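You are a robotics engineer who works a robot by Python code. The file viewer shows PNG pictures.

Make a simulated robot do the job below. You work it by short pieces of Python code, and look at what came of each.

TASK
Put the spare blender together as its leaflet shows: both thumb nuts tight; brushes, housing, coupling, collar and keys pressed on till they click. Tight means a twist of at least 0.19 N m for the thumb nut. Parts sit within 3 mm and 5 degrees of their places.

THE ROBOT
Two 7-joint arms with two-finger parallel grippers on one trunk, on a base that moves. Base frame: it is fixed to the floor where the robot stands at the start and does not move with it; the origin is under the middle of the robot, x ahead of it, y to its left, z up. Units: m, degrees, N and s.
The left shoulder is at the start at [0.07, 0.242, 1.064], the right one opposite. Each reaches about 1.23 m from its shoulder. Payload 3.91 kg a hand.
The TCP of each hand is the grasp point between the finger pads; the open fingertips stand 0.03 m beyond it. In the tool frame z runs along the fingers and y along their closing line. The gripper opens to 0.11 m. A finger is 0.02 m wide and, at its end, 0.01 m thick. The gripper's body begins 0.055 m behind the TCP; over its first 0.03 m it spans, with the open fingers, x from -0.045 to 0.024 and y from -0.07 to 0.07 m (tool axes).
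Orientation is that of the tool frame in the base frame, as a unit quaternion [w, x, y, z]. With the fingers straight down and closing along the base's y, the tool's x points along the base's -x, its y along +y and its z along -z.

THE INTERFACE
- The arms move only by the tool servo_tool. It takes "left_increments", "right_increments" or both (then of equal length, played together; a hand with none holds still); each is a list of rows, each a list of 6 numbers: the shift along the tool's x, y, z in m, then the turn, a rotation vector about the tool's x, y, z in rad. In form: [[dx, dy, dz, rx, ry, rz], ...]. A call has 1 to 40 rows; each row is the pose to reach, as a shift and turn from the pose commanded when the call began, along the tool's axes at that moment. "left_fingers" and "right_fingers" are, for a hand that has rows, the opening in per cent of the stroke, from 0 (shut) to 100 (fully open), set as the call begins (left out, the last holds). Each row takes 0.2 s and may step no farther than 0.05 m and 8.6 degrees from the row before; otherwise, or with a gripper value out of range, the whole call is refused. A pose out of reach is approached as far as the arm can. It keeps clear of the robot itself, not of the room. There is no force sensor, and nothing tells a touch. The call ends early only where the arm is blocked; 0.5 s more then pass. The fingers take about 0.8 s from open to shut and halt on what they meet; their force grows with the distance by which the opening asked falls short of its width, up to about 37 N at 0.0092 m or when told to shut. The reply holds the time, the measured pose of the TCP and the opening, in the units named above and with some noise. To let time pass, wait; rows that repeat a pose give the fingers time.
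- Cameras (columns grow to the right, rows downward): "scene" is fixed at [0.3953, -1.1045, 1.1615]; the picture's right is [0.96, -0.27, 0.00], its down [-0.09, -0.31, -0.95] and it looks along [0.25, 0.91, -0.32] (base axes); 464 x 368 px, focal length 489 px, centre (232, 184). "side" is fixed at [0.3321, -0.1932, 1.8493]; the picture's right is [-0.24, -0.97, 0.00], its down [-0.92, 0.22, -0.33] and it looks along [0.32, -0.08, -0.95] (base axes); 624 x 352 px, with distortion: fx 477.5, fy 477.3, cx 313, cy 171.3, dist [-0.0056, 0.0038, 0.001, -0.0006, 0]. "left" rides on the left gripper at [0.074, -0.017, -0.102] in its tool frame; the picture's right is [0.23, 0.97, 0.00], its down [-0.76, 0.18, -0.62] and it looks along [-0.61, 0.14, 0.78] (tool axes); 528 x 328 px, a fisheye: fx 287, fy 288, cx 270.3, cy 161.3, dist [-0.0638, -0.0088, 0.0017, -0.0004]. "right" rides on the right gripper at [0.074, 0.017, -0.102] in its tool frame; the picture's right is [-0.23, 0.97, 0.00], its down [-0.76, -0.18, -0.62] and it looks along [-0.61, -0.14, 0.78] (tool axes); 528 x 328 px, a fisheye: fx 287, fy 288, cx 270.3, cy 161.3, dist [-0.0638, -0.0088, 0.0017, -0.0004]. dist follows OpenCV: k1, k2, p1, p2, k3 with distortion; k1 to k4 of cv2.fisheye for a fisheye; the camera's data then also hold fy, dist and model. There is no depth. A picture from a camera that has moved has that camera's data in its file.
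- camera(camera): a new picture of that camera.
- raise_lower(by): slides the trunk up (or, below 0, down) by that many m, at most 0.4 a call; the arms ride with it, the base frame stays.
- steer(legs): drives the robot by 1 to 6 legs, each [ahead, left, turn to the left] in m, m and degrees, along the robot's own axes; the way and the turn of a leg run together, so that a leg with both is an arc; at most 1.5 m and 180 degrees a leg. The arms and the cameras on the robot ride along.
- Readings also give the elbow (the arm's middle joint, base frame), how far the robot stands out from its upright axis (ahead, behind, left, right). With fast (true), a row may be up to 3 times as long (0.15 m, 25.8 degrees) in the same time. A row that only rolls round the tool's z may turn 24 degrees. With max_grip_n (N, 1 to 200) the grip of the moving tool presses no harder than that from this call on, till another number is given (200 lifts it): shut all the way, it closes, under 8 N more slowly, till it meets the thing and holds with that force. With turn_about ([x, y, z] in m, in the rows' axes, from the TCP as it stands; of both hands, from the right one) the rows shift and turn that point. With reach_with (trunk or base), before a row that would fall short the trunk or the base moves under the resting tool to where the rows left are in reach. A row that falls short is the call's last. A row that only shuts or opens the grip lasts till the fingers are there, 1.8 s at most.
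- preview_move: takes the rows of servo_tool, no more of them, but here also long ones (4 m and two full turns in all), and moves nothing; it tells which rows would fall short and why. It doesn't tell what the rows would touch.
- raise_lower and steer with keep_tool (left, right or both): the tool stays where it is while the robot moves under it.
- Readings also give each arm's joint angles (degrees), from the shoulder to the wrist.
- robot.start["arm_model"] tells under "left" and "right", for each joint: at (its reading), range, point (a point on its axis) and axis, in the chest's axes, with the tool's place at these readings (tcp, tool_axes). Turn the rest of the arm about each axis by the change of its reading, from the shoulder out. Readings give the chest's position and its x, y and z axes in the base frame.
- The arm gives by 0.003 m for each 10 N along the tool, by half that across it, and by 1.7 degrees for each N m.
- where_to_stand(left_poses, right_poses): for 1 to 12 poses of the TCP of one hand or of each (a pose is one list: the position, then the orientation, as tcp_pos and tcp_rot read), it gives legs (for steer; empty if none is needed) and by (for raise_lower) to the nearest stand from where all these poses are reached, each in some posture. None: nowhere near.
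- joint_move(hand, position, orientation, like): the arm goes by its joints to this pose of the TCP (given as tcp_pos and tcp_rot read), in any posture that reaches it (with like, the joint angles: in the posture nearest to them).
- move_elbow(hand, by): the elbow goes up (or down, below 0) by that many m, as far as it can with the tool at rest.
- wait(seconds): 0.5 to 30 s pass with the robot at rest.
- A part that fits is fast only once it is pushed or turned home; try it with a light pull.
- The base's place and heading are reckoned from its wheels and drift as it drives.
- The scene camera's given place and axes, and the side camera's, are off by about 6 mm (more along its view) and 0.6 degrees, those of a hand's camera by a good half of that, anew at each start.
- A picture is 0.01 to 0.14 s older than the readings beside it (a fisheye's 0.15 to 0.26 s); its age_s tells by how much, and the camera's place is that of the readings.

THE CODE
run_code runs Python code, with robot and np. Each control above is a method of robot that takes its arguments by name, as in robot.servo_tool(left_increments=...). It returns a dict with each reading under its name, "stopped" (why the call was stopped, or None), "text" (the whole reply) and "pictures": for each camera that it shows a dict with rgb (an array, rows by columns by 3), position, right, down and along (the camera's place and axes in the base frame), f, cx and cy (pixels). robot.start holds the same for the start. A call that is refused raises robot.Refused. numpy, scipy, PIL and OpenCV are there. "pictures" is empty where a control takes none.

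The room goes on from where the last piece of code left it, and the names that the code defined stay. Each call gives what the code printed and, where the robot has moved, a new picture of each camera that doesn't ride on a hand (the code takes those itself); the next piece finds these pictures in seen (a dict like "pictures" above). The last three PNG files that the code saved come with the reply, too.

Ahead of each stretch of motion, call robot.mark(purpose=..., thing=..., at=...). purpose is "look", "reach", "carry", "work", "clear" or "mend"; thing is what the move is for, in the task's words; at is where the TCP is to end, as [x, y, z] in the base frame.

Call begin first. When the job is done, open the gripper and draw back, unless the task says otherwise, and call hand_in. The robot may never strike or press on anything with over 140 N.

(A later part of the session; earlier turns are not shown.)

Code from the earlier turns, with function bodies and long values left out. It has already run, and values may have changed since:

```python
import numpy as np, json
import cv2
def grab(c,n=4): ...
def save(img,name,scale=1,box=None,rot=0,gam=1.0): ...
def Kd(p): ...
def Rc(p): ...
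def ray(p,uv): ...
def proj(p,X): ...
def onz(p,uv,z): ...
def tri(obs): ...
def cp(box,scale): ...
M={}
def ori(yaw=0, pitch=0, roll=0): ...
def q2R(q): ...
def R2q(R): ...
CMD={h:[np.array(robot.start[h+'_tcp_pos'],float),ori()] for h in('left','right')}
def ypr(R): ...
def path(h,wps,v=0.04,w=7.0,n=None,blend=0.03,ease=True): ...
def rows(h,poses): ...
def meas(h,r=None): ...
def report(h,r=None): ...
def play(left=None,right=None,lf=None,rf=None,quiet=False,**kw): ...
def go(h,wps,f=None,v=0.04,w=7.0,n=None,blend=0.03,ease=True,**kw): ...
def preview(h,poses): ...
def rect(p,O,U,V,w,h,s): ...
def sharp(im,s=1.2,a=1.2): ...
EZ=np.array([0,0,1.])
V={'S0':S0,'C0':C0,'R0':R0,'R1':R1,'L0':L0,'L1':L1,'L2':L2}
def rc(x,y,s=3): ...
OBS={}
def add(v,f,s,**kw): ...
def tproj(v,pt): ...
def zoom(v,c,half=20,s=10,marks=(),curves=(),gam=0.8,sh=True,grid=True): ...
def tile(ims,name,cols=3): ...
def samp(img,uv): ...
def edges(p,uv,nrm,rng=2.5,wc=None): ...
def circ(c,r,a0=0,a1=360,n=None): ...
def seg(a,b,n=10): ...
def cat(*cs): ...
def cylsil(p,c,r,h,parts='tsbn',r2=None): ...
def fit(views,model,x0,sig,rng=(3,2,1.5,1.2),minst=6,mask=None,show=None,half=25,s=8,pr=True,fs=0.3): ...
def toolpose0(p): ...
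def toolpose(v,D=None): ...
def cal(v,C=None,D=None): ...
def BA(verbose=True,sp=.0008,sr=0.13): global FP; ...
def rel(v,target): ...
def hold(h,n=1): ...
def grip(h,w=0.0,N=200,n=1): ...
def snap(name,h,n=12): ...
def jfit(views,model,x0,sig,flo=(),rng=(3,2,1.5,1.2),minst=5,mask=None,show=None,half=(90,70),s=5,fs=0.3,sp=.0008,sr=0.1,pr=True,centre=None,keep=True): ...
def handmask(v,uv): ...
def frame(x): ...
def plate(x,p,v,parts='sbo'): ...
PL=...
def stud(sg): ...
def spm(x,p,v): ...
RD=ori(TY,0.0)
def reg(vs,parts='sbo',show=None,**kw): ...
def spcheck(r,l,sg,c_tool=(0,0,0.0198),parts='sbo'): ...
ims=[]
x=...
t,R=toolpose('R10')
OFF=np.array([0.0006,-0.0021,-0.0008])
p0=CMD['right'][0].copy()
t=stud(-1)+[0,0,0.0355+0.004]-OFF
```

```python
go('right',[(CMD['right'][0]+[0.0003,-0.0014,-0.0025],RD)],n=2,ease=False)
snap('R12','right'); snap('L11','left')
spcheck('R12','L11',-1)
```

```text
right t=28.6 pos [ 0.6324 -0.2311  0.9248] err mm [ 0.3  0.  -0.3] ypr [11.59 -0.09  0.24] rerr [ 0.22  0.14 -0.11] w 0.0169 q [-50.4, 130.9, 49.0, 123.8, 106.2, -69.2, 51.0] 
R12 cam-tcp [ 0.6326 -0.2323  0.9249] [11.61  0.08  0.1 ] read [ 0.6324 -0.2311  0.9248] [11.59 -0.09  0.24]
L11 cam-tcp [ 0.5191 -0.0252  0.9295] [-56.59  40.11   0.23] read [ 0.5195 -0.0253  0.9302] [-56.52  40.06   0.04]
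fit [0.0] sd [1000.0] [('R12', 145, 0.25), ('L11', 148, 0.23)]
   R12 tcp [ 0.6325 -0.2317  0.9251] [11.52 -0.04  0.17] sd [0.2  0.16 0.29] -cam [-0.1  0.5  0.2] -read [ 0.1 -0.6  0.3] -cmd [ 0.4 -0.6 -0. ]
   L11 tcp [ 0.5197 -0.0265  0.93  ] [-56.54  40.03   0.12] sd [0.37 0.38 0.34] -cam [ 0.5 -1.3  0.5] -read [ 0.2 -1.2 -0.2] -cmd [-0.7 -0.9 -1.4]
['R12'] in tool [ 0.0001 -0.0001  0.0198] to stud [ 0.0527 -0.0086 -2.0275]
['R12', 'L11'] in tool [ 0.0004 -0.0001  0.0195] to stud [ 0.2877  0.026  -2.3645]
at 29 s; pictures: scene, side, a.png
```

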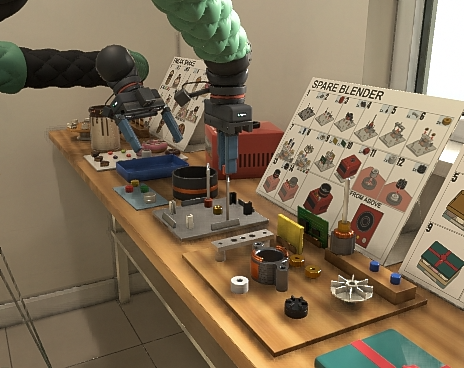

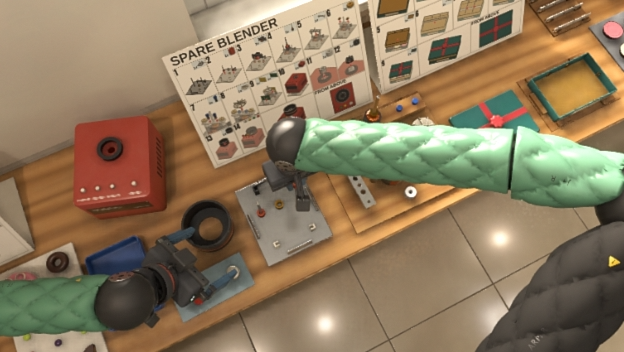

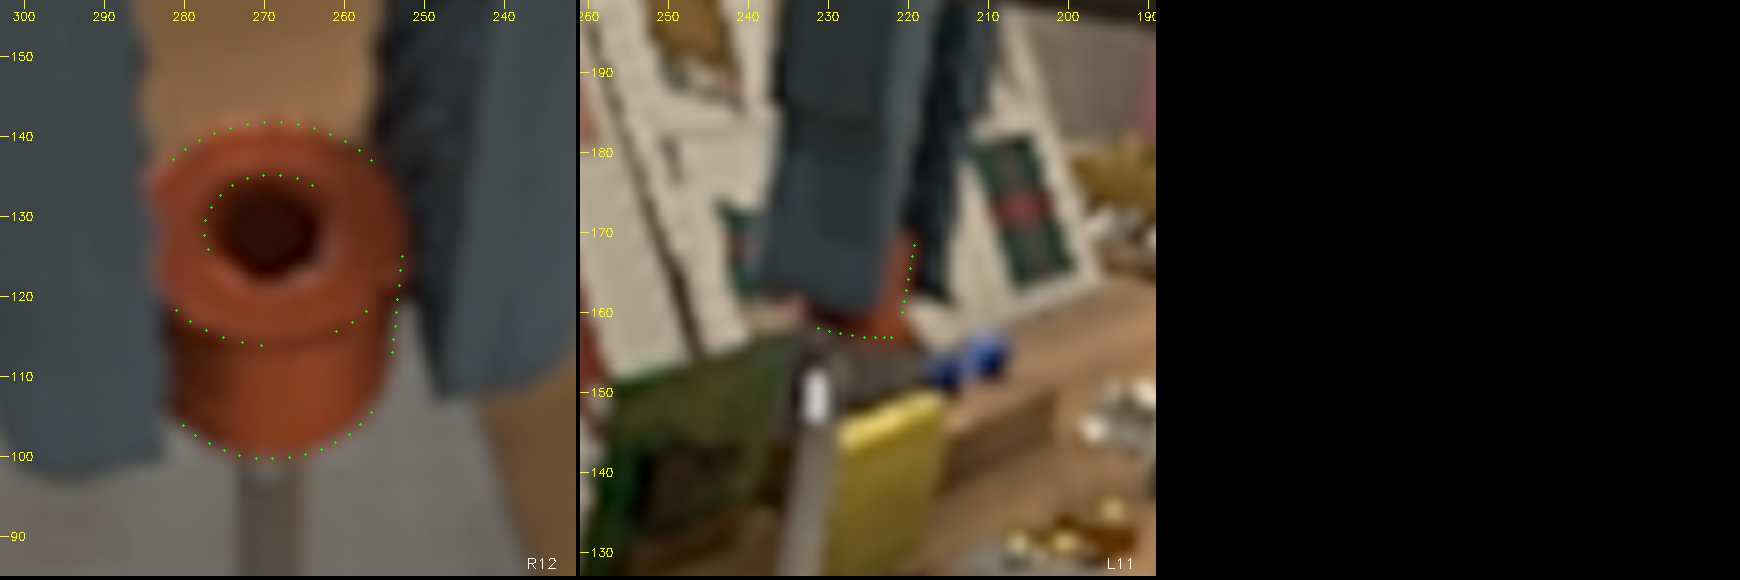

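```python
go('right',[(CMD['right'][0]+[0.0001,0,-0.009],RD)],n=3,ease=False)
snap('R13','right'); snap('L12','left')
spcheck('R13','L12',-1)
def diffin(a,b,box):
    A=V[a]['rgb'][box[1]:box[3],box[0]:box[2]].mean(2).astype(np.float32);B=V[b]['rgb'][box[1]:box[3],box[0]:box[2]].mean(2).astype(np.float32)
    W=np.eye(2,3,dtype=np.float32); cc,W=cv2.findTransformECC(A,B,W,cv2.MOTION_TRANSLATION); return W[:,2],cc
d,cc=diffin('R12','R13',(256,102,282,144)); print(d,cc)
z=toolpose('R13')[0][2]
if np.abs(d).max()<0.6 and z<0.919:
    go('right',[(CMD['right'][0]+[0,0,0.8365-z],RD)],v=0.014)
    snap('R14','right'); print(diffin('R12','R14',(256,102,282,120)))
    tile([zoom('R14',(270,130),(100,70),5)],'b.png',1)
```

```text
right t=29.5 pos [ 0.6332 -0.2315  0.9147] err mm [ 1.  -0.4 -1.4] ypr [11.59 -0.09  0.24] rerr [ 0.22  0.14 -0.11] w 0.0169 q [-50.9, 131.0, 48.4, 123.9, 105.5, -68.4, 51.2] 
R13 cam-tcp [ 0.6331 -0.2315  0.9157] [11.67  0.09  0.17] read [ 0.6332 -0.2315  0.9147] [11.59 -0.09  0.24]
L12 cam-tcp [ 0.5191 -0.0252  0.9295] [-56.6   40.11   0.23] read [ 0.5195 -0.0254  0.9302] [-56.52  40.06   0.04]
fit [0.0] sd [1000.0] [('R13', 138, 0.24), ('L12', 149, 0.26)]
   R13 tcp [ 0.6328 -0.2327  0.9156] [11.56 -0.05  0.23] sd [0.2  0.16 0.37] -cam [-0.3 -1.1 -0.1] -read [-0.4 -1.2  0.9] -cmd [ 0.6 -1.6 -0.5]
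   L12 tcp [ 0.5196 -0.0266  0.9301] [-56.56  40.02   0.11] sd [0.38 0.4  0.36] -cam [ 0.5 -1.4  0.6] -read [ 0.1 -1.2 -0.1] -cmd [-0.8 -1.  -1.3]
['R13'] in tool [0.0003 0.     0.0198] to stud [-0.1013  0.8086  7.4188]
['R13', 'L12'] in tool [0.0007 0.0002 0.019 ] to stud [0.4011 0.7978 6.4861]
[ 0.019  -0.1366] 0.9404380533548936
right t=31.4 pos [ 0.6339 -0.2326  0.8352] err mm [ 1.7 -1.5 -1.8] ypr [11.59 -0.09  0.24] rerr [ 0.22  0.14 -0.11] w 0.0168 q [-56.9, 132.3, 45.6, 123.9, 98.6, -62.8, 54.1] 
R14 cam-tcp [ 0.6321 -0.2319  0.8344] [11.61 -0.02  0.13] read [ 0.6339 -0.2326  0.8352] [11.59 -0.09  0.24]
(array([ 0.4284, -0.5355], dtype=float32), 0.7912380862503956)
at 31 s; pictures: scene, side, a.png, b.png
```

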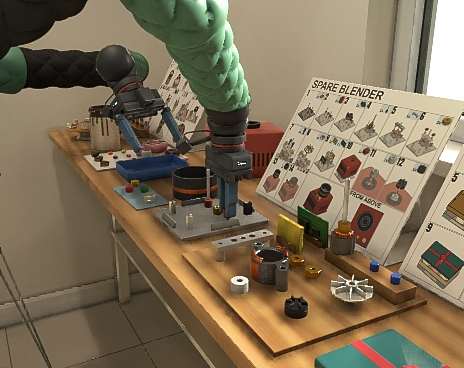

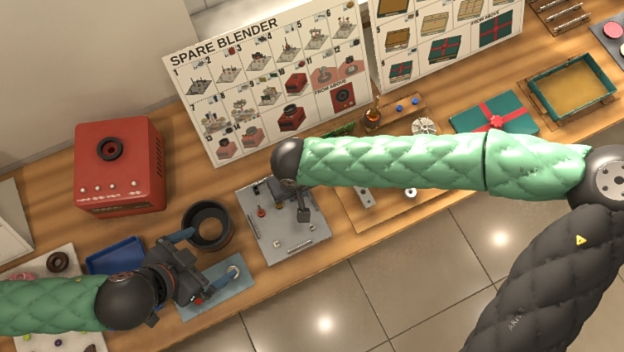

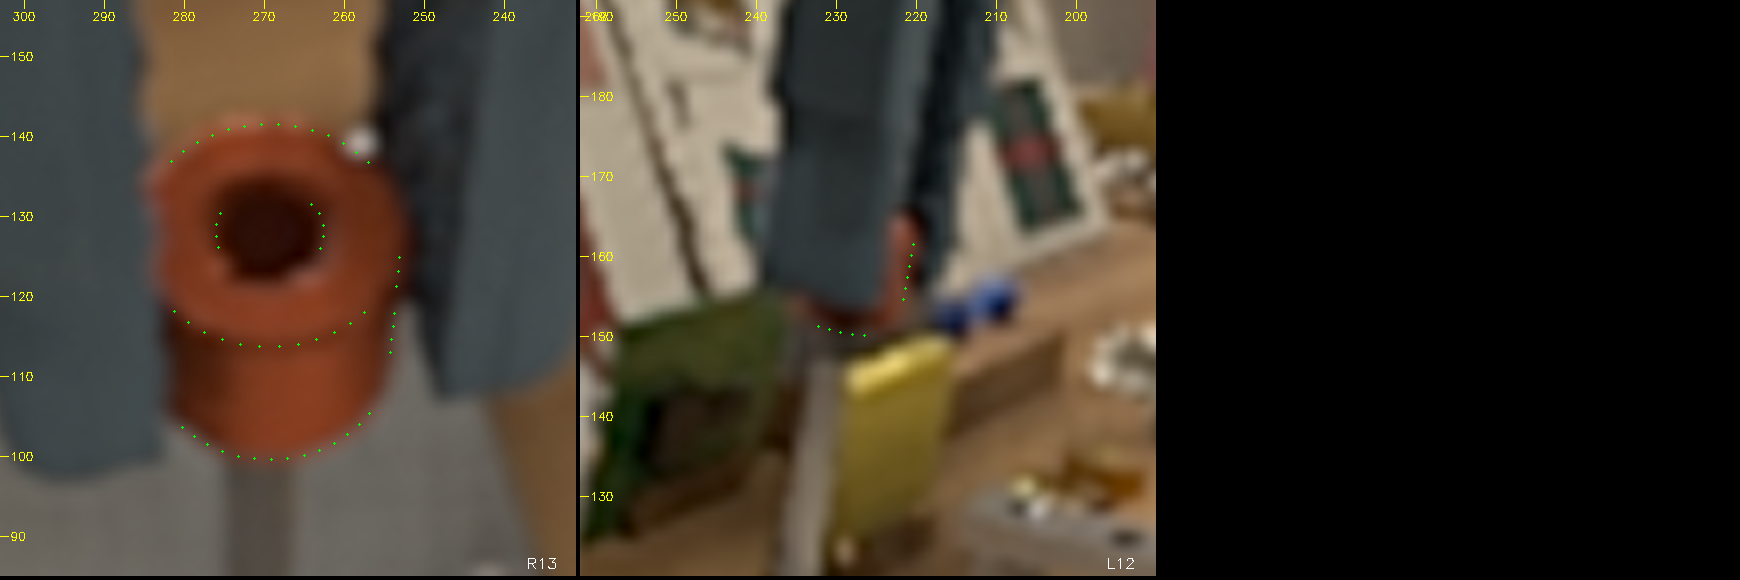

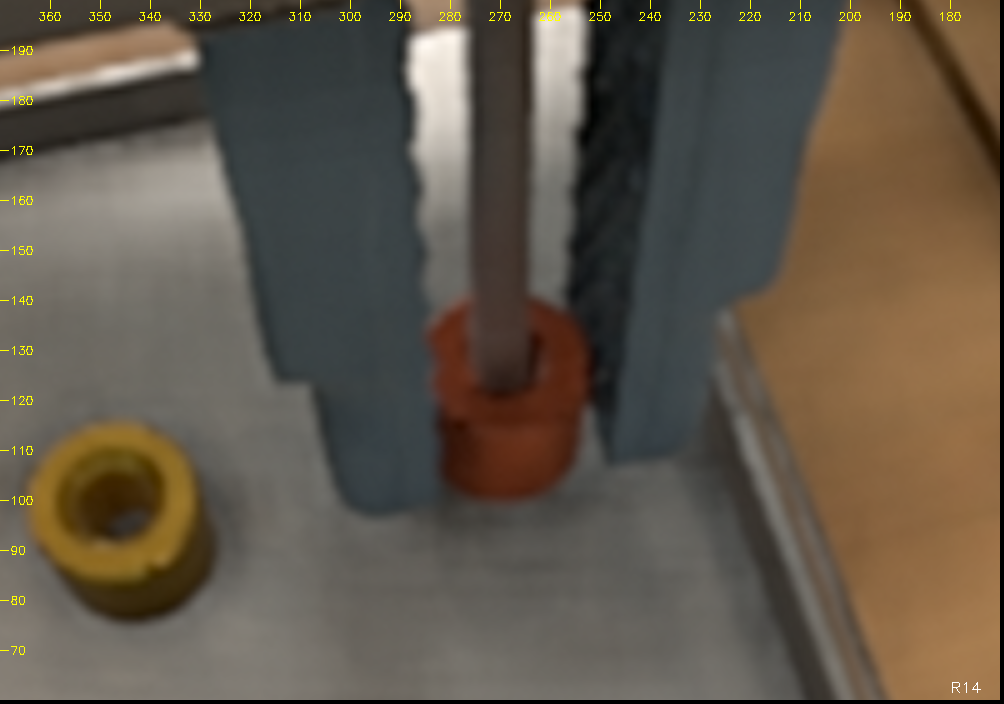

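```python
p0=CMD['right'][0].copy()
robot.mark(purpose='clear',thing='spacer',at=list(p0+[0,0,0.1]))
grip('right',0.028,20)
cS=(M['ear1']+M['ear2'])/2
t=np.array([cS[0],cS[1],0.885])-[0.0005,-0.0015,0]
ps=path('right',[(p0+[0,0,0.105],RD),((0.635,-0.33,0.935),ori(50)),(t,ori(95))],blend=0.02,v=0.04,w=8)
preview('right',ps)
robot.mark(purpose='reach',thing='stator',at=list(t))
play(right=ps)
snap('R15','right'); snap('L13','left')
save(sharp(V['R15']['rgb']),'b.png',3,rot=180,gam=0.8)
```

```text
right t=32.0 pos [ 0.6328 -0.2329  0.8357] err mm [ 0.6 -1.8 -1.3] ypr [11.59 -0.09  0.24] rerr [ 0.22  0.14 -0.11] w 0.0279 q [-56.9, 132.4, 45.7, 123.9, 98.7, -62.9, 54.0] 
every row is in reach
right t=35.5 pos [ 0.638  -0.4599  0.8839] err mm [ 0.7 -2.1 -1.1] ypr [94.94 -0.01 -0.16] rerr [ 0.01 -0.16 -0.06] w 0.0279 q [-47.0, 108.8, 41.6, 118.2, 97.6, -77.7, -54.2] 
R15 cam-tcp [ 0.637  -0.4588  0.8828] [94.88 -0.05 -0.24] read [ 0.638  -0.4599  0.8839] [94.94 -0.01 -0.16]
L13 cam-tcp [ 0.519  -0.0253  0.9296] [-56.61  40.11   0.24] read [ 0.5194 -0.0255  0.9303] [-56.62  40.19   0.13]
at 35 s; pictures: scene, side, b.png
```

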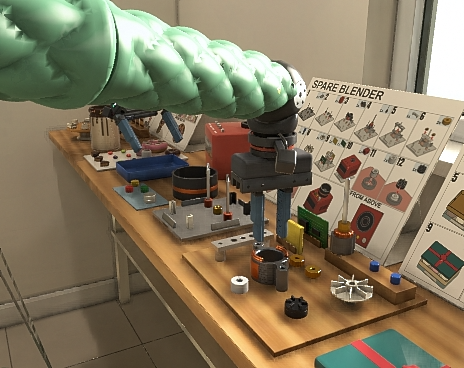

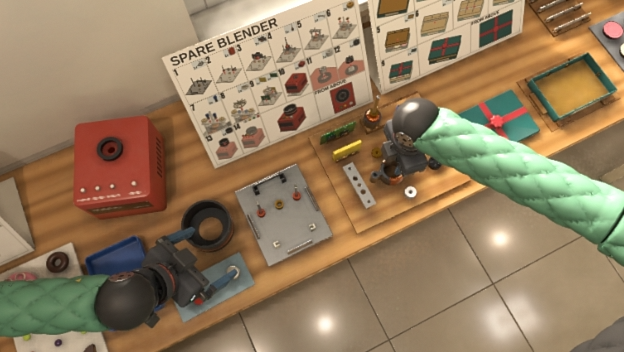

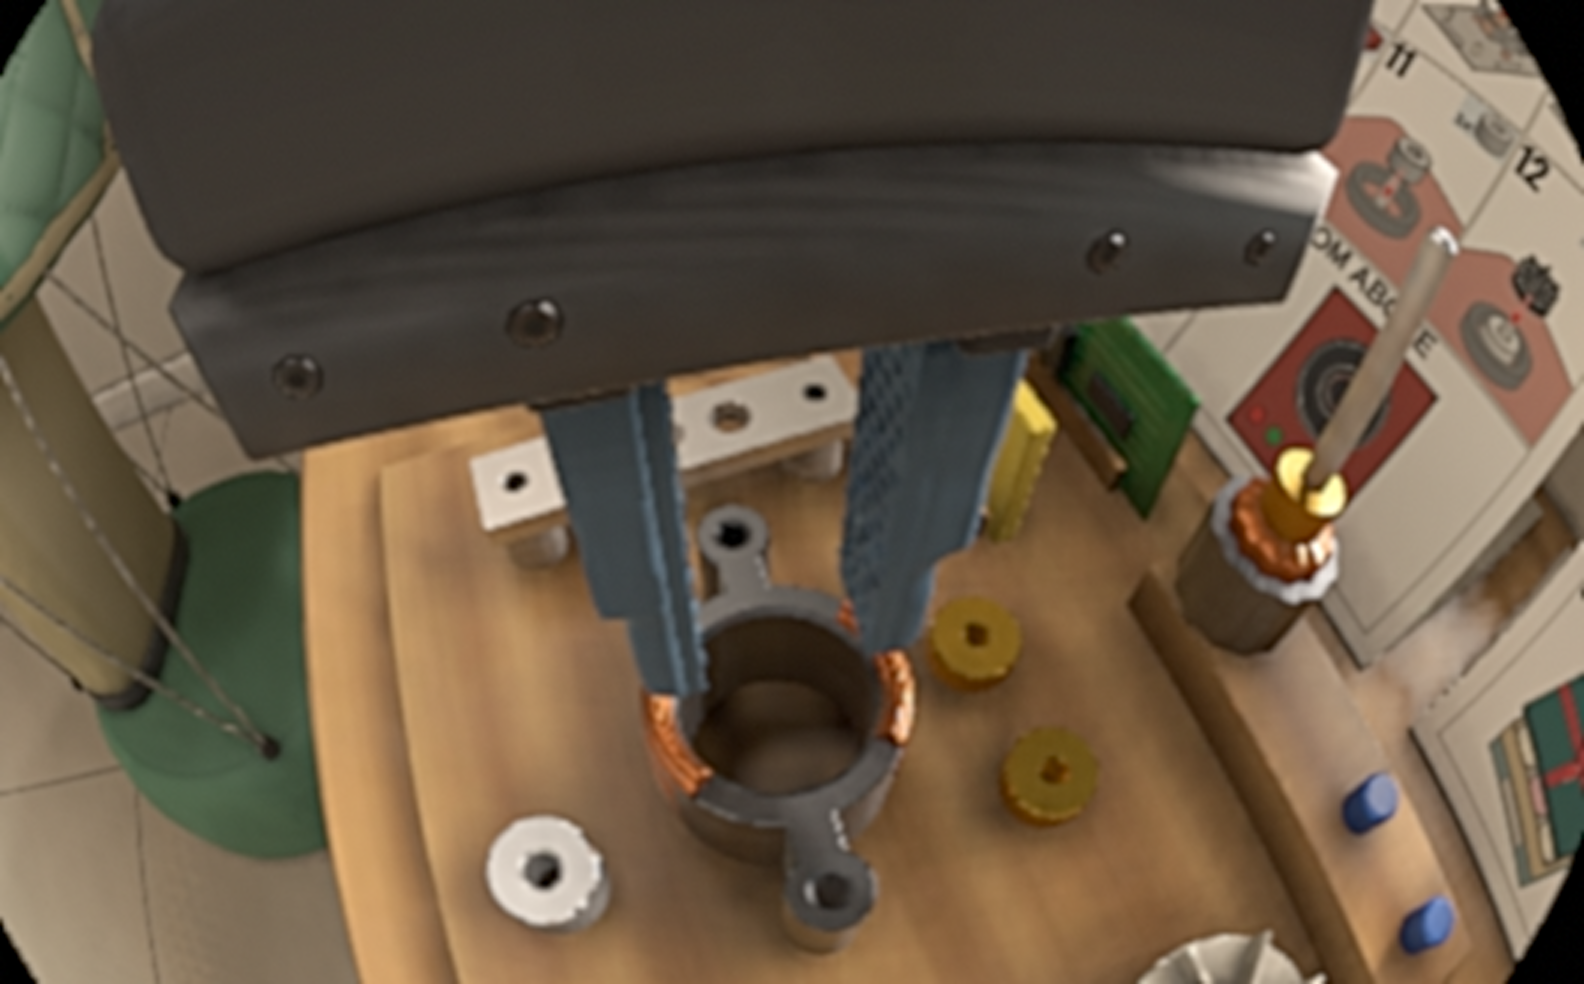

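```python
add('R15',rc,.4,ear1=(733,534),ear2=(833,889),white=(543,870),nut1=(976,635),nut2=(1055,768),bh1=(516,482),bh4=(731,416),bh5=(815,392))
add('R15',rc,.7,br1=(1380,795),br2=(1436,917),rotortip=(1444,238),board_nl=(381,468))
add('R10',rc,.4,sp2=(772,595),white=(187,667),ear1=(43,428),board_nr=(959,727))
add('R5',rc,.6,nut2=(1443,541),br1=(1437,401),br2=(1470,393),ear1=(1442,657))
for k in('leaf_bl',): OBS[k].pop('R5',None)
OBS['board_fl'].pop('L2'); OBS['sp1'].pop('R0')
BA()
PL=jfit(['R5','R7','R12','L4','L2','C0','S0'],plate,PL,[.002,.002,.002,.02,.001,.0005,.002,.001,.002,.002,.002,.002],flo=['R5','R7','R12','L4','L2'],mask=handmask)
for k in ['ear1','ear2','white','nut1','nut2','bh1','bh3','bh5','rotortip','br1','br2','board_nr']: print(k,M[k])
```

```text
left [-1.42  0.32 -2.81] [0.239 0.157 0.165] +- [0.59 0.59 0.66] [0.207 0.177 0.126]
right [ 1.47 -0.67 -4.24] [-0.405 -0.246 -0.112] +- [0.29 0.37 0.7 ] [0.109 0.089 0.072]
side [-1.44  3.39  3.44] [ 0.058  0.307 -0.268] +- [3.25 3.71 1.62] [0.198 0.169 0.08 ]
scene [ 2.62 -4.41  3.51] [0.404 0.042 0.167] +- [1.55 2.08 1.5 ] [0.128 0.097 0.128]
finger [0.0096 0.0008] cost 85.44965781344071
S0 47 rms 0.30  []
C0 44 rms 0.29  []
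R1 13 rms 0.35 -cam [ 0.3 -0.1 -1.7] [-0.1  -0.    0.01] -read [ 0.3 -1.  -1.6] -cmd [ 0.3 -1.  -1.6] []
R0 16 rms 0.57 -cam [0.3 0.6 0.4] [ 0.03 -0.03  0.01] -read [-0.2 -0.8 -0.4] []
R2 12 rms 0.26 -cam [0.1 0.7 0.4] [-0.01  0.03  0.01] -read [-0.  -0.5 -0.1] -cmd [ 0.9 -0.5 -0.6] []
R3 10 rms 0.37 -cam [-0.4  0.6  0.7] [0.02 0.02 0.  ] -read [ 0.4 -0.   0.3] -cmd [ 1.3 -1.4  0.1] [('ear1', 1.0)]
R10 4 rms 0.28 -cam [-0.3  0.   0.4] [ 0.06  0.01 -0.07] -read [-0.   0.7  0.7] -cmd [ 0.3 -1.9 -0.4] []
R15 12 rms 0.42 -cam [ 0.1 -0.7  0.9] [ 0.04  0.05 -0.03] -read [-0.9  0.4 -0.2] -cmd [-0.2 -1.7 -1.3] [('br2', 1.1)]
R5 20 rms 0.42 -cam [-0.4 -0.5  1. ] [-0.02  0.06 -0.02] -read [-0.   0.3 -0.5] -cmd [ 0.  -1.4 -1.6] [('ear1', 1.2)]
L2 10 rms 0.46 -cam [-0.3  1.4 -0.5] [-0.   -0.01  0.02] -read [ 0.3 -0.5 -0.2] [('studR_bot', 1.0)]
L1 1 rms 0.54 -cam [ 0.6 -0.   0.2] [-0.01  0.01  0.04] -read [-0.3 -0.5 -0.5] []
L0 1 rms 0.20 -cam [ 1.  -0.  -0.4] [ 0.01  0.04 -0.01] -read [-0.6 -0.1  0.5] []
fit [0.62307, -0.18918, 0.79113, 0.2201, 0.044, 0.00281, 0.09554, 0.00955, 0.01335, -0.11458, 0.07517, 0.07908] sd [0.11, 0.11, 0.16, 1.13, 0.08, 0.04, 0.19, 0.06, 0.19, 0.18, 0.18, 0.13] [('R5', 156, 0.14), ('R7', 146, 0.12), ('R12', 148, 0.15), ('L4', 159, 0.26), ('L2', 160, 0.28), ('C0', 180, 0.19), ('S0', 185, 0.19)]
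   R5 tcp [ 0.6142 -0.148   0.9465] [11.58  0.44 -0.02] sd [0.27 0.22 0.42] -cam [-0.3  0.1  1.4] -read [ 0.1  0.8 -0. ] -cmd [ 0.1 -0.8 -1.1]
   R7 tcp [ 0.613  -0.1461  0.9235] [11.5  -0.07  0.1 ] sd [0.27 0.21 0.38] -cam [-0.6  0.1 -1. ] -read [-0.8 -1.7 -0.4] -cmd [ 0.4 -2.6 -2.1]
   R12 tcp [ 0.6324 -0.2319  0.9251] [11.59 -0.05  0.15] sd [0.24 0.2  0.38] -cam [-0.2  0.3  0.2] -read [-0.  -0.8  0.3] -cmd [ 0.2 -0.8 -0. ]
   L4 tcp [ 0.5194 -0.0256  0.93  ] [-56.48  40.15   0.16] sd [0.4  0.45 0.41] -cam [-0.1  0.1 -0.4] -read [ 0.6 -0.8  0.1] -cmd [-1.   0.  -1.4]
   L2 tcp [ 0.5195 -0.0266  0.93  ] [-56.57  40.1    0.2 ] sd [0.4  0.45 0.39] -cam [ 0.5  1.  -0. ] -read [ 1.2 -0.8  0.2] -cmd 
ear1 [ 0.6342 -0.4153  0.8232]
ear2 [ 0.6426 -0.503   0.8234]
white [ 0.5818 -0.4873  0.8031]
nut1 [ 0.6934 -0.4396  0.8011]
nut2 [ 0.7031 -0.4797  0.801 ]
bh1 [ 0.5784 -0.3856  0.8174]
bh3 [ 0.6211 -0.3747  0.8174]
bh5 [ 0.6638 -0.364   0.8173]
rotortip [ 0.7704 -0.4465  0.9318]
br1 [ 0.7845 -0.5195  0.8188]
br2 [ 0.7933 -0.5616  0.8189]
board_nr [ 0.581  -0.6377  0.7864]
at 35 s; pictures: none, as the robot has not moved
```

```python
# x: top centre(3), yaw, ear half spacing, ear r, hole r, ring R, bore r, height
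def stator(x,p,v,bottom=True):
    o,ex,ey=frame(x); ya=np.degrees(x[3]); cs=[]
    d=p['position']-o; az=np.degrees(np.arctan2(d[1],d[0]))
    for sg in(1,-1):
        c=o+sg*x[4]*ey
        cs.append(circ(c,x[5],ya+90*sg-125,ya+90*sg+125,18)); cs.append(circ(c,x[6],n=12))
        for s2 in(1,-1): cs.append(circ(o,x[7],ya+90*sg+s2*22,ya+90*sg+s2*48,5))
        cs.append(circ(o,x[8],ya+90*sg-45,ya+90*sg+45,12))
    if bottom: cs.append(circ(o-x[9]*EZ,x[7],az-55,az+55,12))
    return cat(*cs)
cS=(M['ear1']+M['ear2'])/2; d=M['ear1']-M['ear2']
ims=[]
ST=jfit(['R15','R1','R2','C0','S0'],stator,np.r_[cS,np.arctan2(-d[0],d[1]),.044,.008,.0038,.028,.021,.036],[.002,.002,.002,.03,.001,.002,.001,.002,.002,.003],mask=handmask,show=ims,half=(80,80),s=4)
tile(ims[:3],'a.png',3); print(np.degrees(ST[3]))
```

```text
fit [0.63869, -0.45895, 0.82246, 0.08729, 0.04408, 0.00897, 0.00343, 0.02917, 0.02139, 0.03416] sd [0.08, 0.09, 0.12, 1.91, 0.1, 0.09, 0.08, 0.1, 0.11, 0.27] [('R15', 74, 0.23), ('R1', 75, 0.29), ('R2', 52, 0.25), ('C0', 104, 0.25), ('S0', 93, 0.23)]
5.001547518280937
at 35 s; pictures: a.png
```

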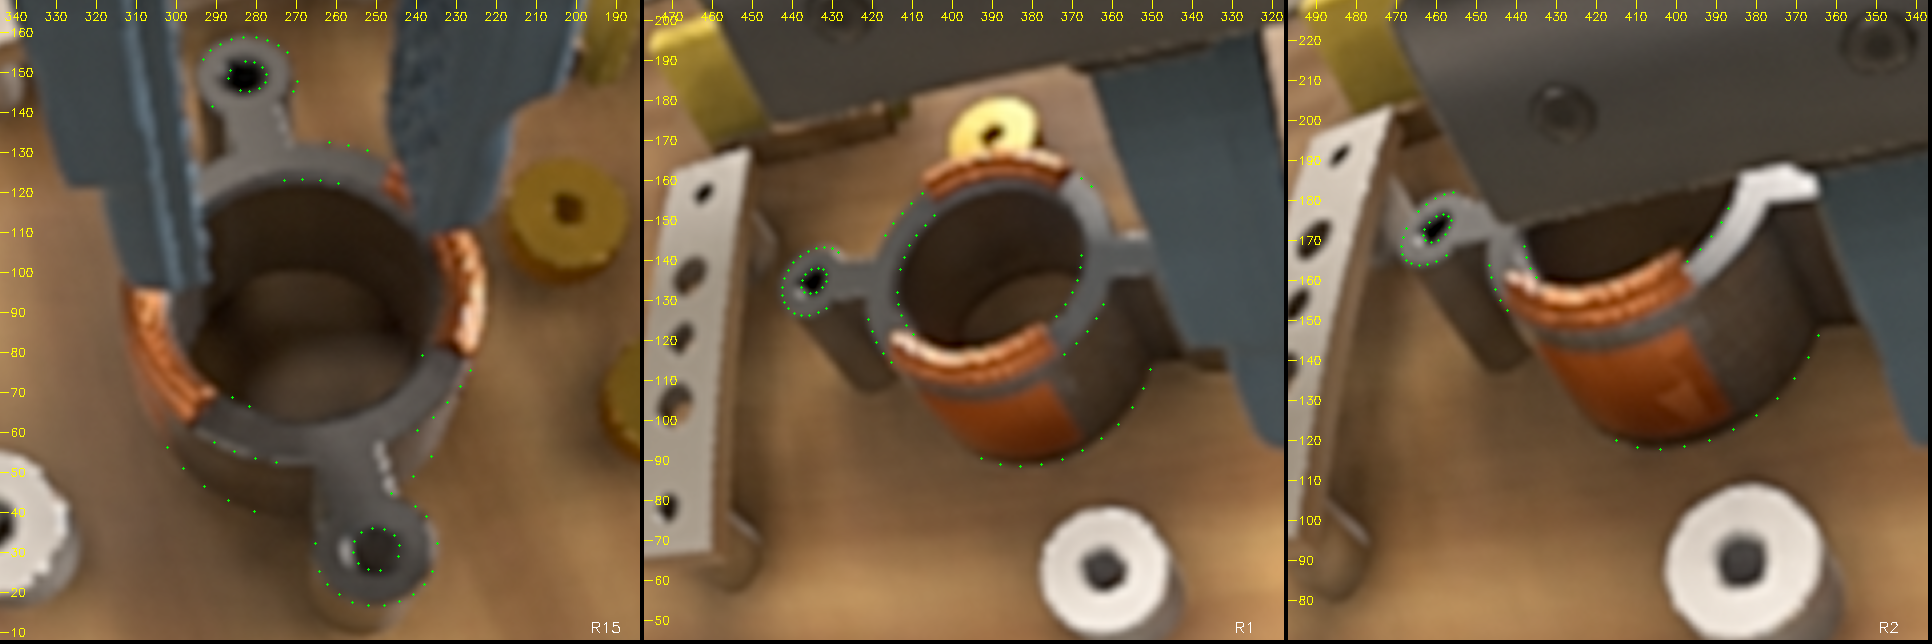

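```python
t=rel('R15',[ST[0],ST[1],0.835]); R=ori(95.1); p0=CMD['right'][0].copy()
robot.mark(purpose='reach',thing='stator',at=list(t))
fr=[.04,.12,.24,.45,.7,.9,1]
play(right=[(p0+(t-p0)*f,R) for f in fr],rf=0.073,max_grip_n=200)
snap('R16','right')
ims=[]
x=jfit(['R16'],stator,ST,[.002,.002,.001,.02,0,0,0,0,0,0],mask=handmask,show=ims,half=(100,90),s=4.5)
t,R=toolpose('R16'); print('in tool',R.T@(x[:3]-t),np.degrees(x[3]),ypr(R))
tile(ims,'a.png',1)
```

```text
right t=37.2 pos [ 0.6393 -0.4572  0.8342] err mm [ 0.5  0.1 -2.1] ypr [94.94  0.32 -0.01] rerr [ 0.32  0.01 -0.16] w 0.0733 q [-48.5, 110.7, 36.8, 117.8, 95.9, -71.5, -53.9] 
R16 cam-tcp [ 0.6386 -0.4592  0.8344] [95.05  0.25  0.04] read [ 0.6393 -0.4572  0.8342] [94.94  0.32 -0.01]
fit [0.63719, -0.45914, 0.82166, 0.09777, 0.04408, 0.00897, 0.00343, 0.02917, 0.02139, 0.03416] sd [0.14, 0.18, 0.32, 3.75] [('R16', 40, 0.18)]
in tool [-0.0001  0.0014  0.0128] 5.6020449109299095 [95.051   0.252   0.0385]
at 37 s; pictures: scene, side, a.png
```

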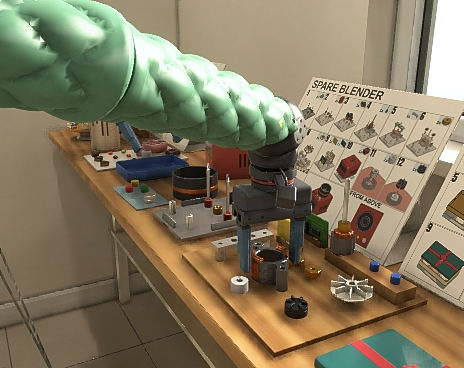

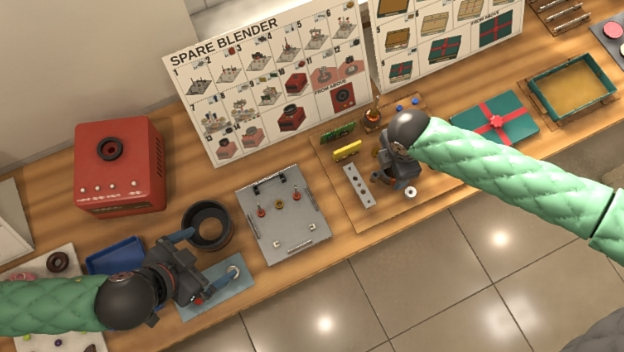

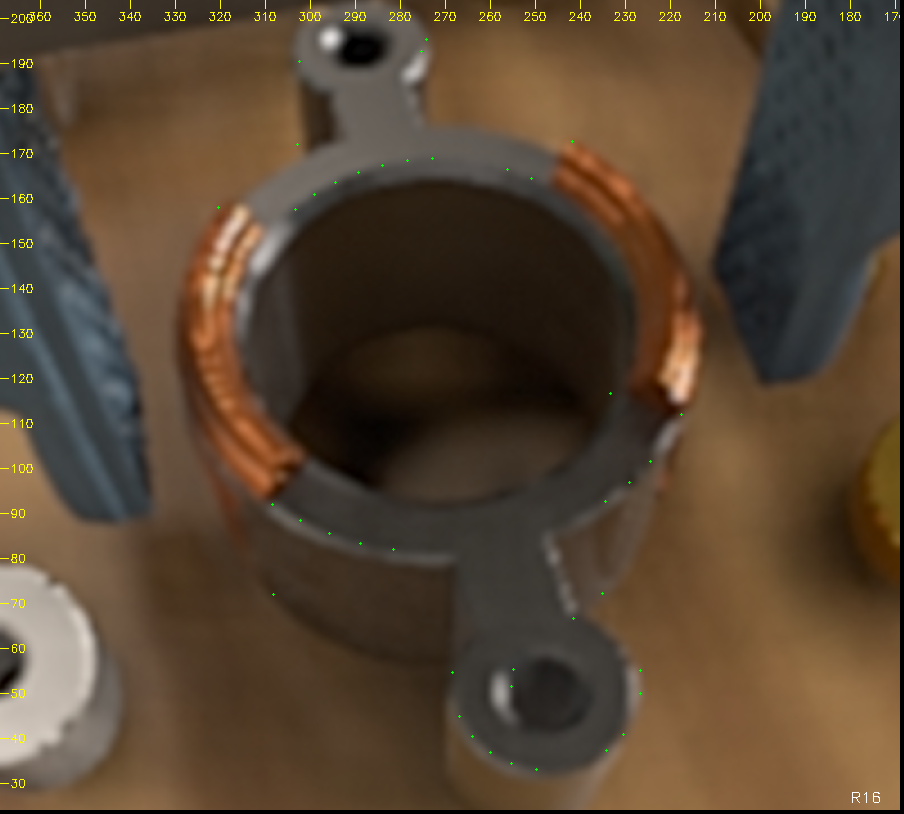

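```python
grip('right',0,200)
snap('R17','right')
p0=CMD['right'][0].copy(); PY=np.degrees(PL[3])
RS=ori(PY+90,-0.15)
t=np.array([PL[0],PL[1],stud(1)[2]+0.0478+0.007])-[0.0003,-0.0013,-0.001]
robot.mark(purpose='carry',thing='stator',at=list(t))
go('right',[(p0+[0,0,0.07],ori(95.1)),((0.630,-0.36,t[2]+0.012),ori(99)),(t+[0,0,0.012],RS),(t,RS)],blend=0.04,v=0.035)
snap('R18','right'); snap('L14','left'); snap('C2','scene',8)
save(sharp(V['R18']['rgb']),'a.png',3,rot=180,gam=0.7); tile([zoom('L14',(245,130),(90,85),5),zoom('C2',(218,175),(40,45),9)],'b.png',2)
```

```text
right t=38.2 pos [ 0.6395 -0.4572  0.8337] err mm [ 0.7  0.1 -2.6] ypr [94.94  0.25  0.07] rerr [ 0.24  0.09 -0.16] w 0.0562 q [-48.5, 110.9, 36.7, 117.7, 95.9, -71.5, -53.9] 
R17 cam-tcp [ 0.6388 -0.4592  0.8339] [95.07  0.19  0.14] read [ 0.6395 -0.4572  0.8337] [94.94  0.25  0.07]
right t=41.0 pos [ 0.6231 -0.1871  0.9423] err mm [ 0.3  0.8 -0.2] ypr [102.59  -0.18  -0.14] rerr [ 0.   -0.15 -0.02] w 0.0562 q [-48.7, 135.8, 49.8, 124.6, 109.2, -67.7, -36.2] 
R18 cam-tcp [ 0.622  -0.1898  0.942 ] [102.63  -0.14  -0.1 ] read [ 0.6231 -0.1871  0.9423] [102.59  -0.18  -0.14]
L14 cam-tcp [ 0.5192 -0.0252  0.9295] [-56.6   40.1    0.22] read [ 0.5196 -0.0254  0.9302] [-56.45  40.03   0.12]
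at 41 s; pictures: scene, side, a.png, b.png
```

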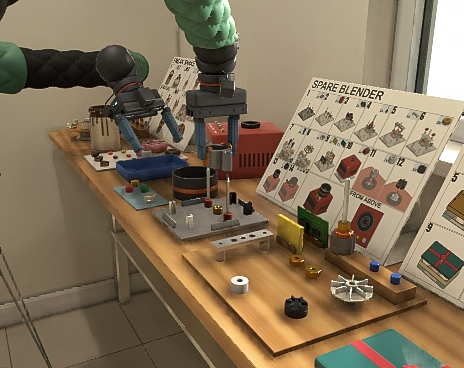

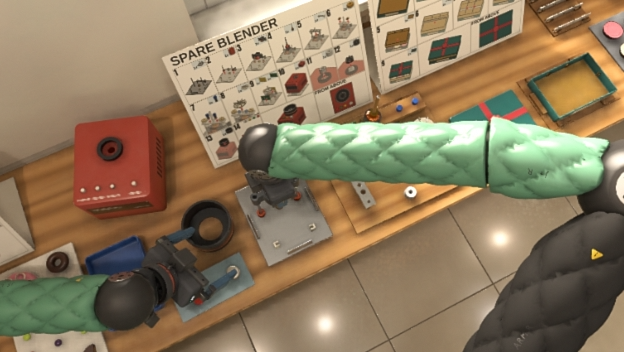

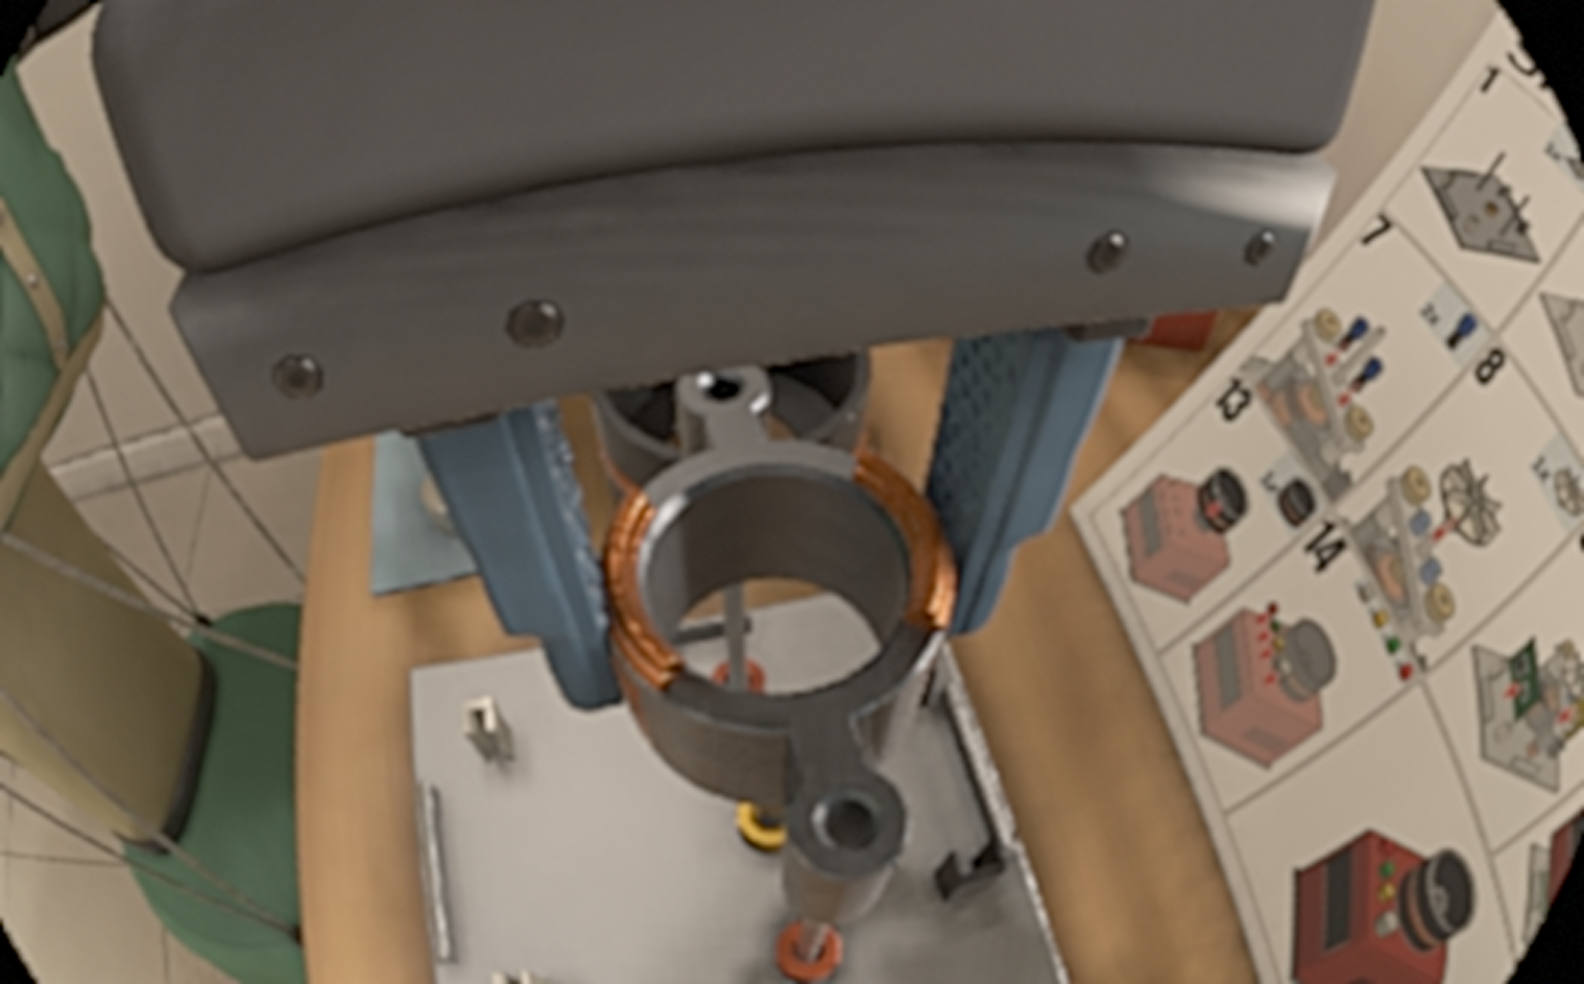

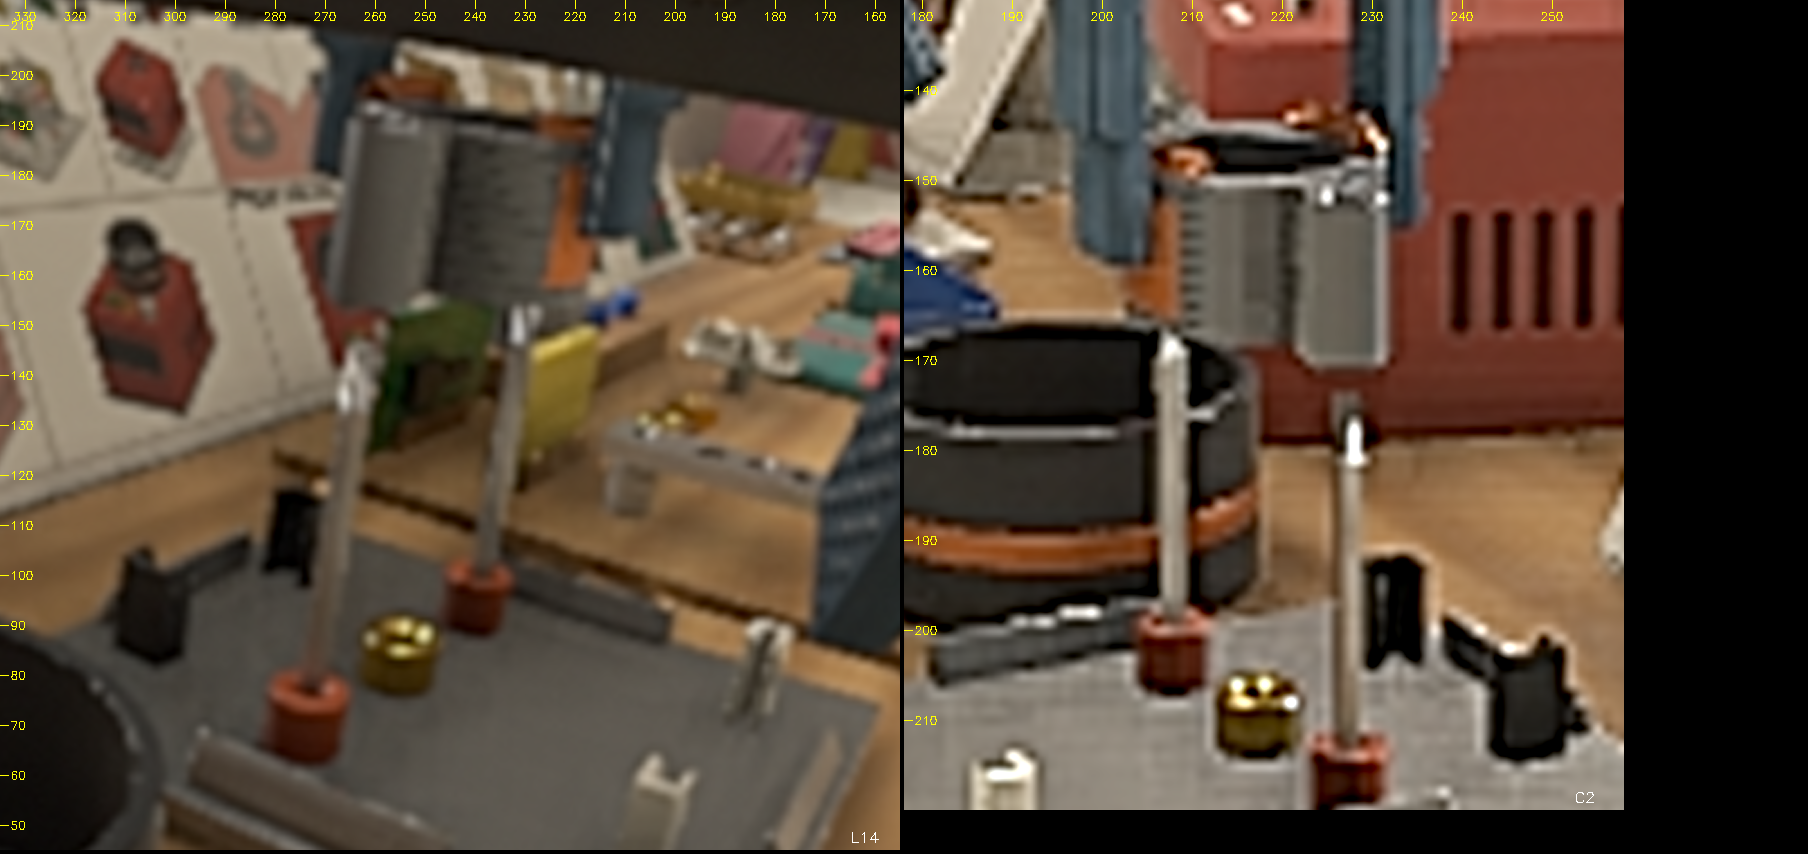

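```python
def visible(p,X,solids):
    C=p['position']; d=C-X; L=np.linalg.norm(d,axis=1); d=d/L[:,None]; ok=np.ones(len(X),bool)
    for so in solids:
        t0=np.full(len(X),0.0015); t1=L.copy()
        def slab(o,dd,lo,hi):
            dd=np.where(abs(dd)<1e-9,1e-9,dd); a=(lo-o)/dd; b=(hi-o)/dd; return np.minimum(a,b),np.maximum(a,b)
        if so[0]=='c':
            _,c,r,h=so; o=X-c; a,b=slab(o[:,2],d[:,2],-h,0); t0=np.maximum(t0,a); t1=np.minimum(t1,b)
            A=(d[:,:2]**2).sum(1); B=(o[:,:2]*d[:,:2]).sum(1); Cc=(o[:,:2]**2).sum(1)-r*r; q=B*B-A*Cc
            sq=np.sqrt(np.maximum(q,0)); t0=np.maximum(t0,(-B-sq)/A); t1=np.minimum(t1,(-B+sq)/A); ok&=~((q>0)&(t1>t0))
        else:
            _,c,R,lo,hi=so; o=(X-c)@R; dd=d@R
            for k in range(3):
                a,b=slab(o[:,k],dd[:,k],lo[k],hi[k]); t0=np.maximum(t0,a); t1=np.minimum(t1,b)
            ok&=~(t1>t0)
    return ok
def handsolids(v):
    t,R=toolpose(v); w=V[v].get('w',.11); s=[('b',t,R,(-.047,-.075,-.2),(.027,.075,-.053))]
    for a,b in((w/2,w/2+.0115),(-w/2-.0115,-w/2)): s.append(('b',t,R,(-.011,a,-.06),(.011,b,.031)))
    for a,b in((w/2,w/2+.017),(-w/2-.017,-w/2)): s.append(('b',t,R,(-.0125,a,-.06),(.0125,b,.012)))
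    return s
def occl(model,solids):
    """wraps a model so that hidden points are dropped (the choice is kept per view)"""
    cache={}
    def m(x,p,v):
        X,T=model(x,p,v)
        if v not in cache: cache[v]=visible(p,X,solids(x) if callable(solids) else solids)
        k=cache[v]
        if k.sum()==0: k=np.arange(len(X))<1
        return X[k],T[k]
    return m
def plate2(x,p,v):
    o,ex,ey=frame(x); cs=[]
    for sg in(1,-1):
        c=o+sg*x[4]*ey
        cs.append(cylsil(p,c+(x[6]-.012)*EZ,x[5],.035,'s')); cs.append(cylsil(p,c+(x[6]-.042)*EZ,x[5],.035,'s'))
        d=p['position']-c; az=np.degrees(np.arctan2(d[1],d[0])); cs.append(circ(c+x[6]*EZ,x[5],az+120,az+240,6))
    cs.append(cylsil(p,o+x[8]*EZ,x[7],x[8],'tsb'))
    A=[o+a*ex+b*ey for a,b in((x[9],x[11]),(x[9],-x[11]),(x[10],-x[11]),(x[10],x[11]))]
    for i in range(4):
        a,b=A[i],A[(i+1)%4]; cs.append(seg(a+.02*(b-a),a+.26*(b-a),10)); cs.append(seg(a+.74*(b-a),a+.98*(b-a),10)); cs.append(seg(a+.3*(b-a),a+.7*(b-a),8))
    return cat(*cs)
def pp(a,b,z): 
    o,ex,ey=frame(PL); return o+a*ex+b*ey+z*EZ
def pbox(lo,hi):
    o,ex,ey=frame(PL); return ('b',o,np.array([ex,ey,EZ]).T,lo,hi)
WORLD=[('c',pp(0,sg*.044,.0165),.0095,.0165) for sg in(1,-1)]+[('c',np.array([0.6085,-0.0276,0.838]),.052,.06)]
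WORLD+=[pbox((-.055,sg*.072-.003,0),(.015,sg*.072+.003,.012)) for sg in(1,-1)]+[pbox((-.111,-.03,0),(-.104,.03,.012)),pbox((.066,-.03,0),(.072,.03,.012))]
WORLD+=[pbox((.042,sg*.033-.007,0),(.058,sg*.033+.007,.028)) for sg in(1,-1)]+[pbox((-.087,sg*.043-.007,0),(-.074,sg*.043+.007,.03)) for sg in(1,-1)]
def reg(vs,extra=(),show=None,**kw):
    so=list(WORLD)+list(extra)
    for v in vs: so+=handsolids(v)
    jfit(vs,occl(lambda x,p,v:plate2(PL,p,v),so),[0.],[1.],flo=vs,mask=handmask,show=show,**kw)
def stsol(x,m=0.0):
    o,ex,ey=frame(x); return [('c',o+[0,0,m],x[7]+m,x[9]+2*m)]+[('c',o+sg*x[4]*ey+[0,0,m],x[5]+m,x[9]+2*m) for sg in(1,-1)]+[('b',o,np.array([ex,ey,EZ]).T,(-.005,-.04,-x[9]),(.005,.04,0))]
def stator2(x,p,v):
    o,ex,ey=frame(x); cs=[]
    if V[v]['cam']=='right': cs.append(stator(x,p,v))
    for sg in(1,-1): cs.append(cylsil(p,o+sg*x[4]*ey,x[5],x[9],'sb')); cs.append(cylsil(p,o+sg*x[4]*ey-.002*EZ,x[5],x[9]-.004,'s'))
    cs.append(cylsil(p,o,x[7],x[9],'sb'))
    return cat(*cs)
def stcheck(r,l,c=None,free=False):
    t,R=toolpose(r); x0=ST.copy(); x0[:3]=t+R@[0,0,.0122]; x0[3]=np.radians(ypr(R)[0]-90)
    ims=[]; reg([r,l],stsol(x0,.002),show=ims,half=(130,90),s=3)
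    t,R=toolpose(r); x0[:3]=t+R@[0,0,.0122]; out=[]
    for vs in([r],[r,l])+(([r,l,c],) if c else ()):
        im2=[]
        x=jfit(vs,occl(stator2,stsol(x0,-.0004)+handsolids(r)),x0,[.001,.001,.0007,.02,0,.0005*free,.0005*free,.0005*free,.0005*free,.001*free],mask=handmask,show=im2,half=(80,90),s=3.5,pr=False,minst=4)
        o,ex,ey=frame(x); dz=[0,0,x[9]]
        print(vs,'in tool',R.T@(x[:3]-t),'dyaw %.2f'%np.degrees(PL[3]-x[3]),'L',((stud(1)-o-x[4]*ey+dz)*1e3).round(2),'R',((stud(-1)-o+x[4]*ey+dz)*1e3).round(2),x[5:] if free else '')
    tile(ims,'a.png',2); tile(im2,'b.png',3); return x
x=stcheck('R18','L14','C2',True)
```

```text
fit [0.0] sd [1000.0] [('R18', 43, 0.13), ('L14', 164, 0.25)]
   R18 tcp [ 0.6226 -0.1883  0.945 ] [102.68  -0.13  -0.08] sd [0.28 0.33 0.33] -cam [0.6 1.5 3. ] -read [-0.5 -1.2  2.7] -cmd [-0.1 -0.4  2.6]
   L14 tcp [ 0.5196 -0.0263  0.9303] [-56.55  40.07   0.21] sd [0.34 0.34 0.34] -cam [ 0.4 -1.1  0.8] -read [ 0.  -0.9  0.1] -cmd [-0.8 -0.6 -1.1]
['R18'] in tool [0.0004 0.0001 0.0116] dyaw -0.48 L [  0.75  -0.39 -13.33] R [  0.    -0.41 -13.33] [0.009  0.0036 0.029  0.0219 0.0335]
['R18', 'L14'] in tool [-0.0003 -0.0002  0.0136] dyaw -0.69 L [ 0.82 -1.12 -9.94] R [-0.24 -1.2  -9.94] [0.0093 0.0036 0.0289 0.0217 0.0348]
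['R18', 'L14', 'C2'] in tool [-0.0007 -0.0003  0.0129] dyaw -0.75 L [ 0.88 -1.49 -9.69] R [-0.28 -1.6  -9.69] [0.0094 0.003  0.0291 0.0224 0.0358]
at 41 s; pictures: a.png, b.png
```

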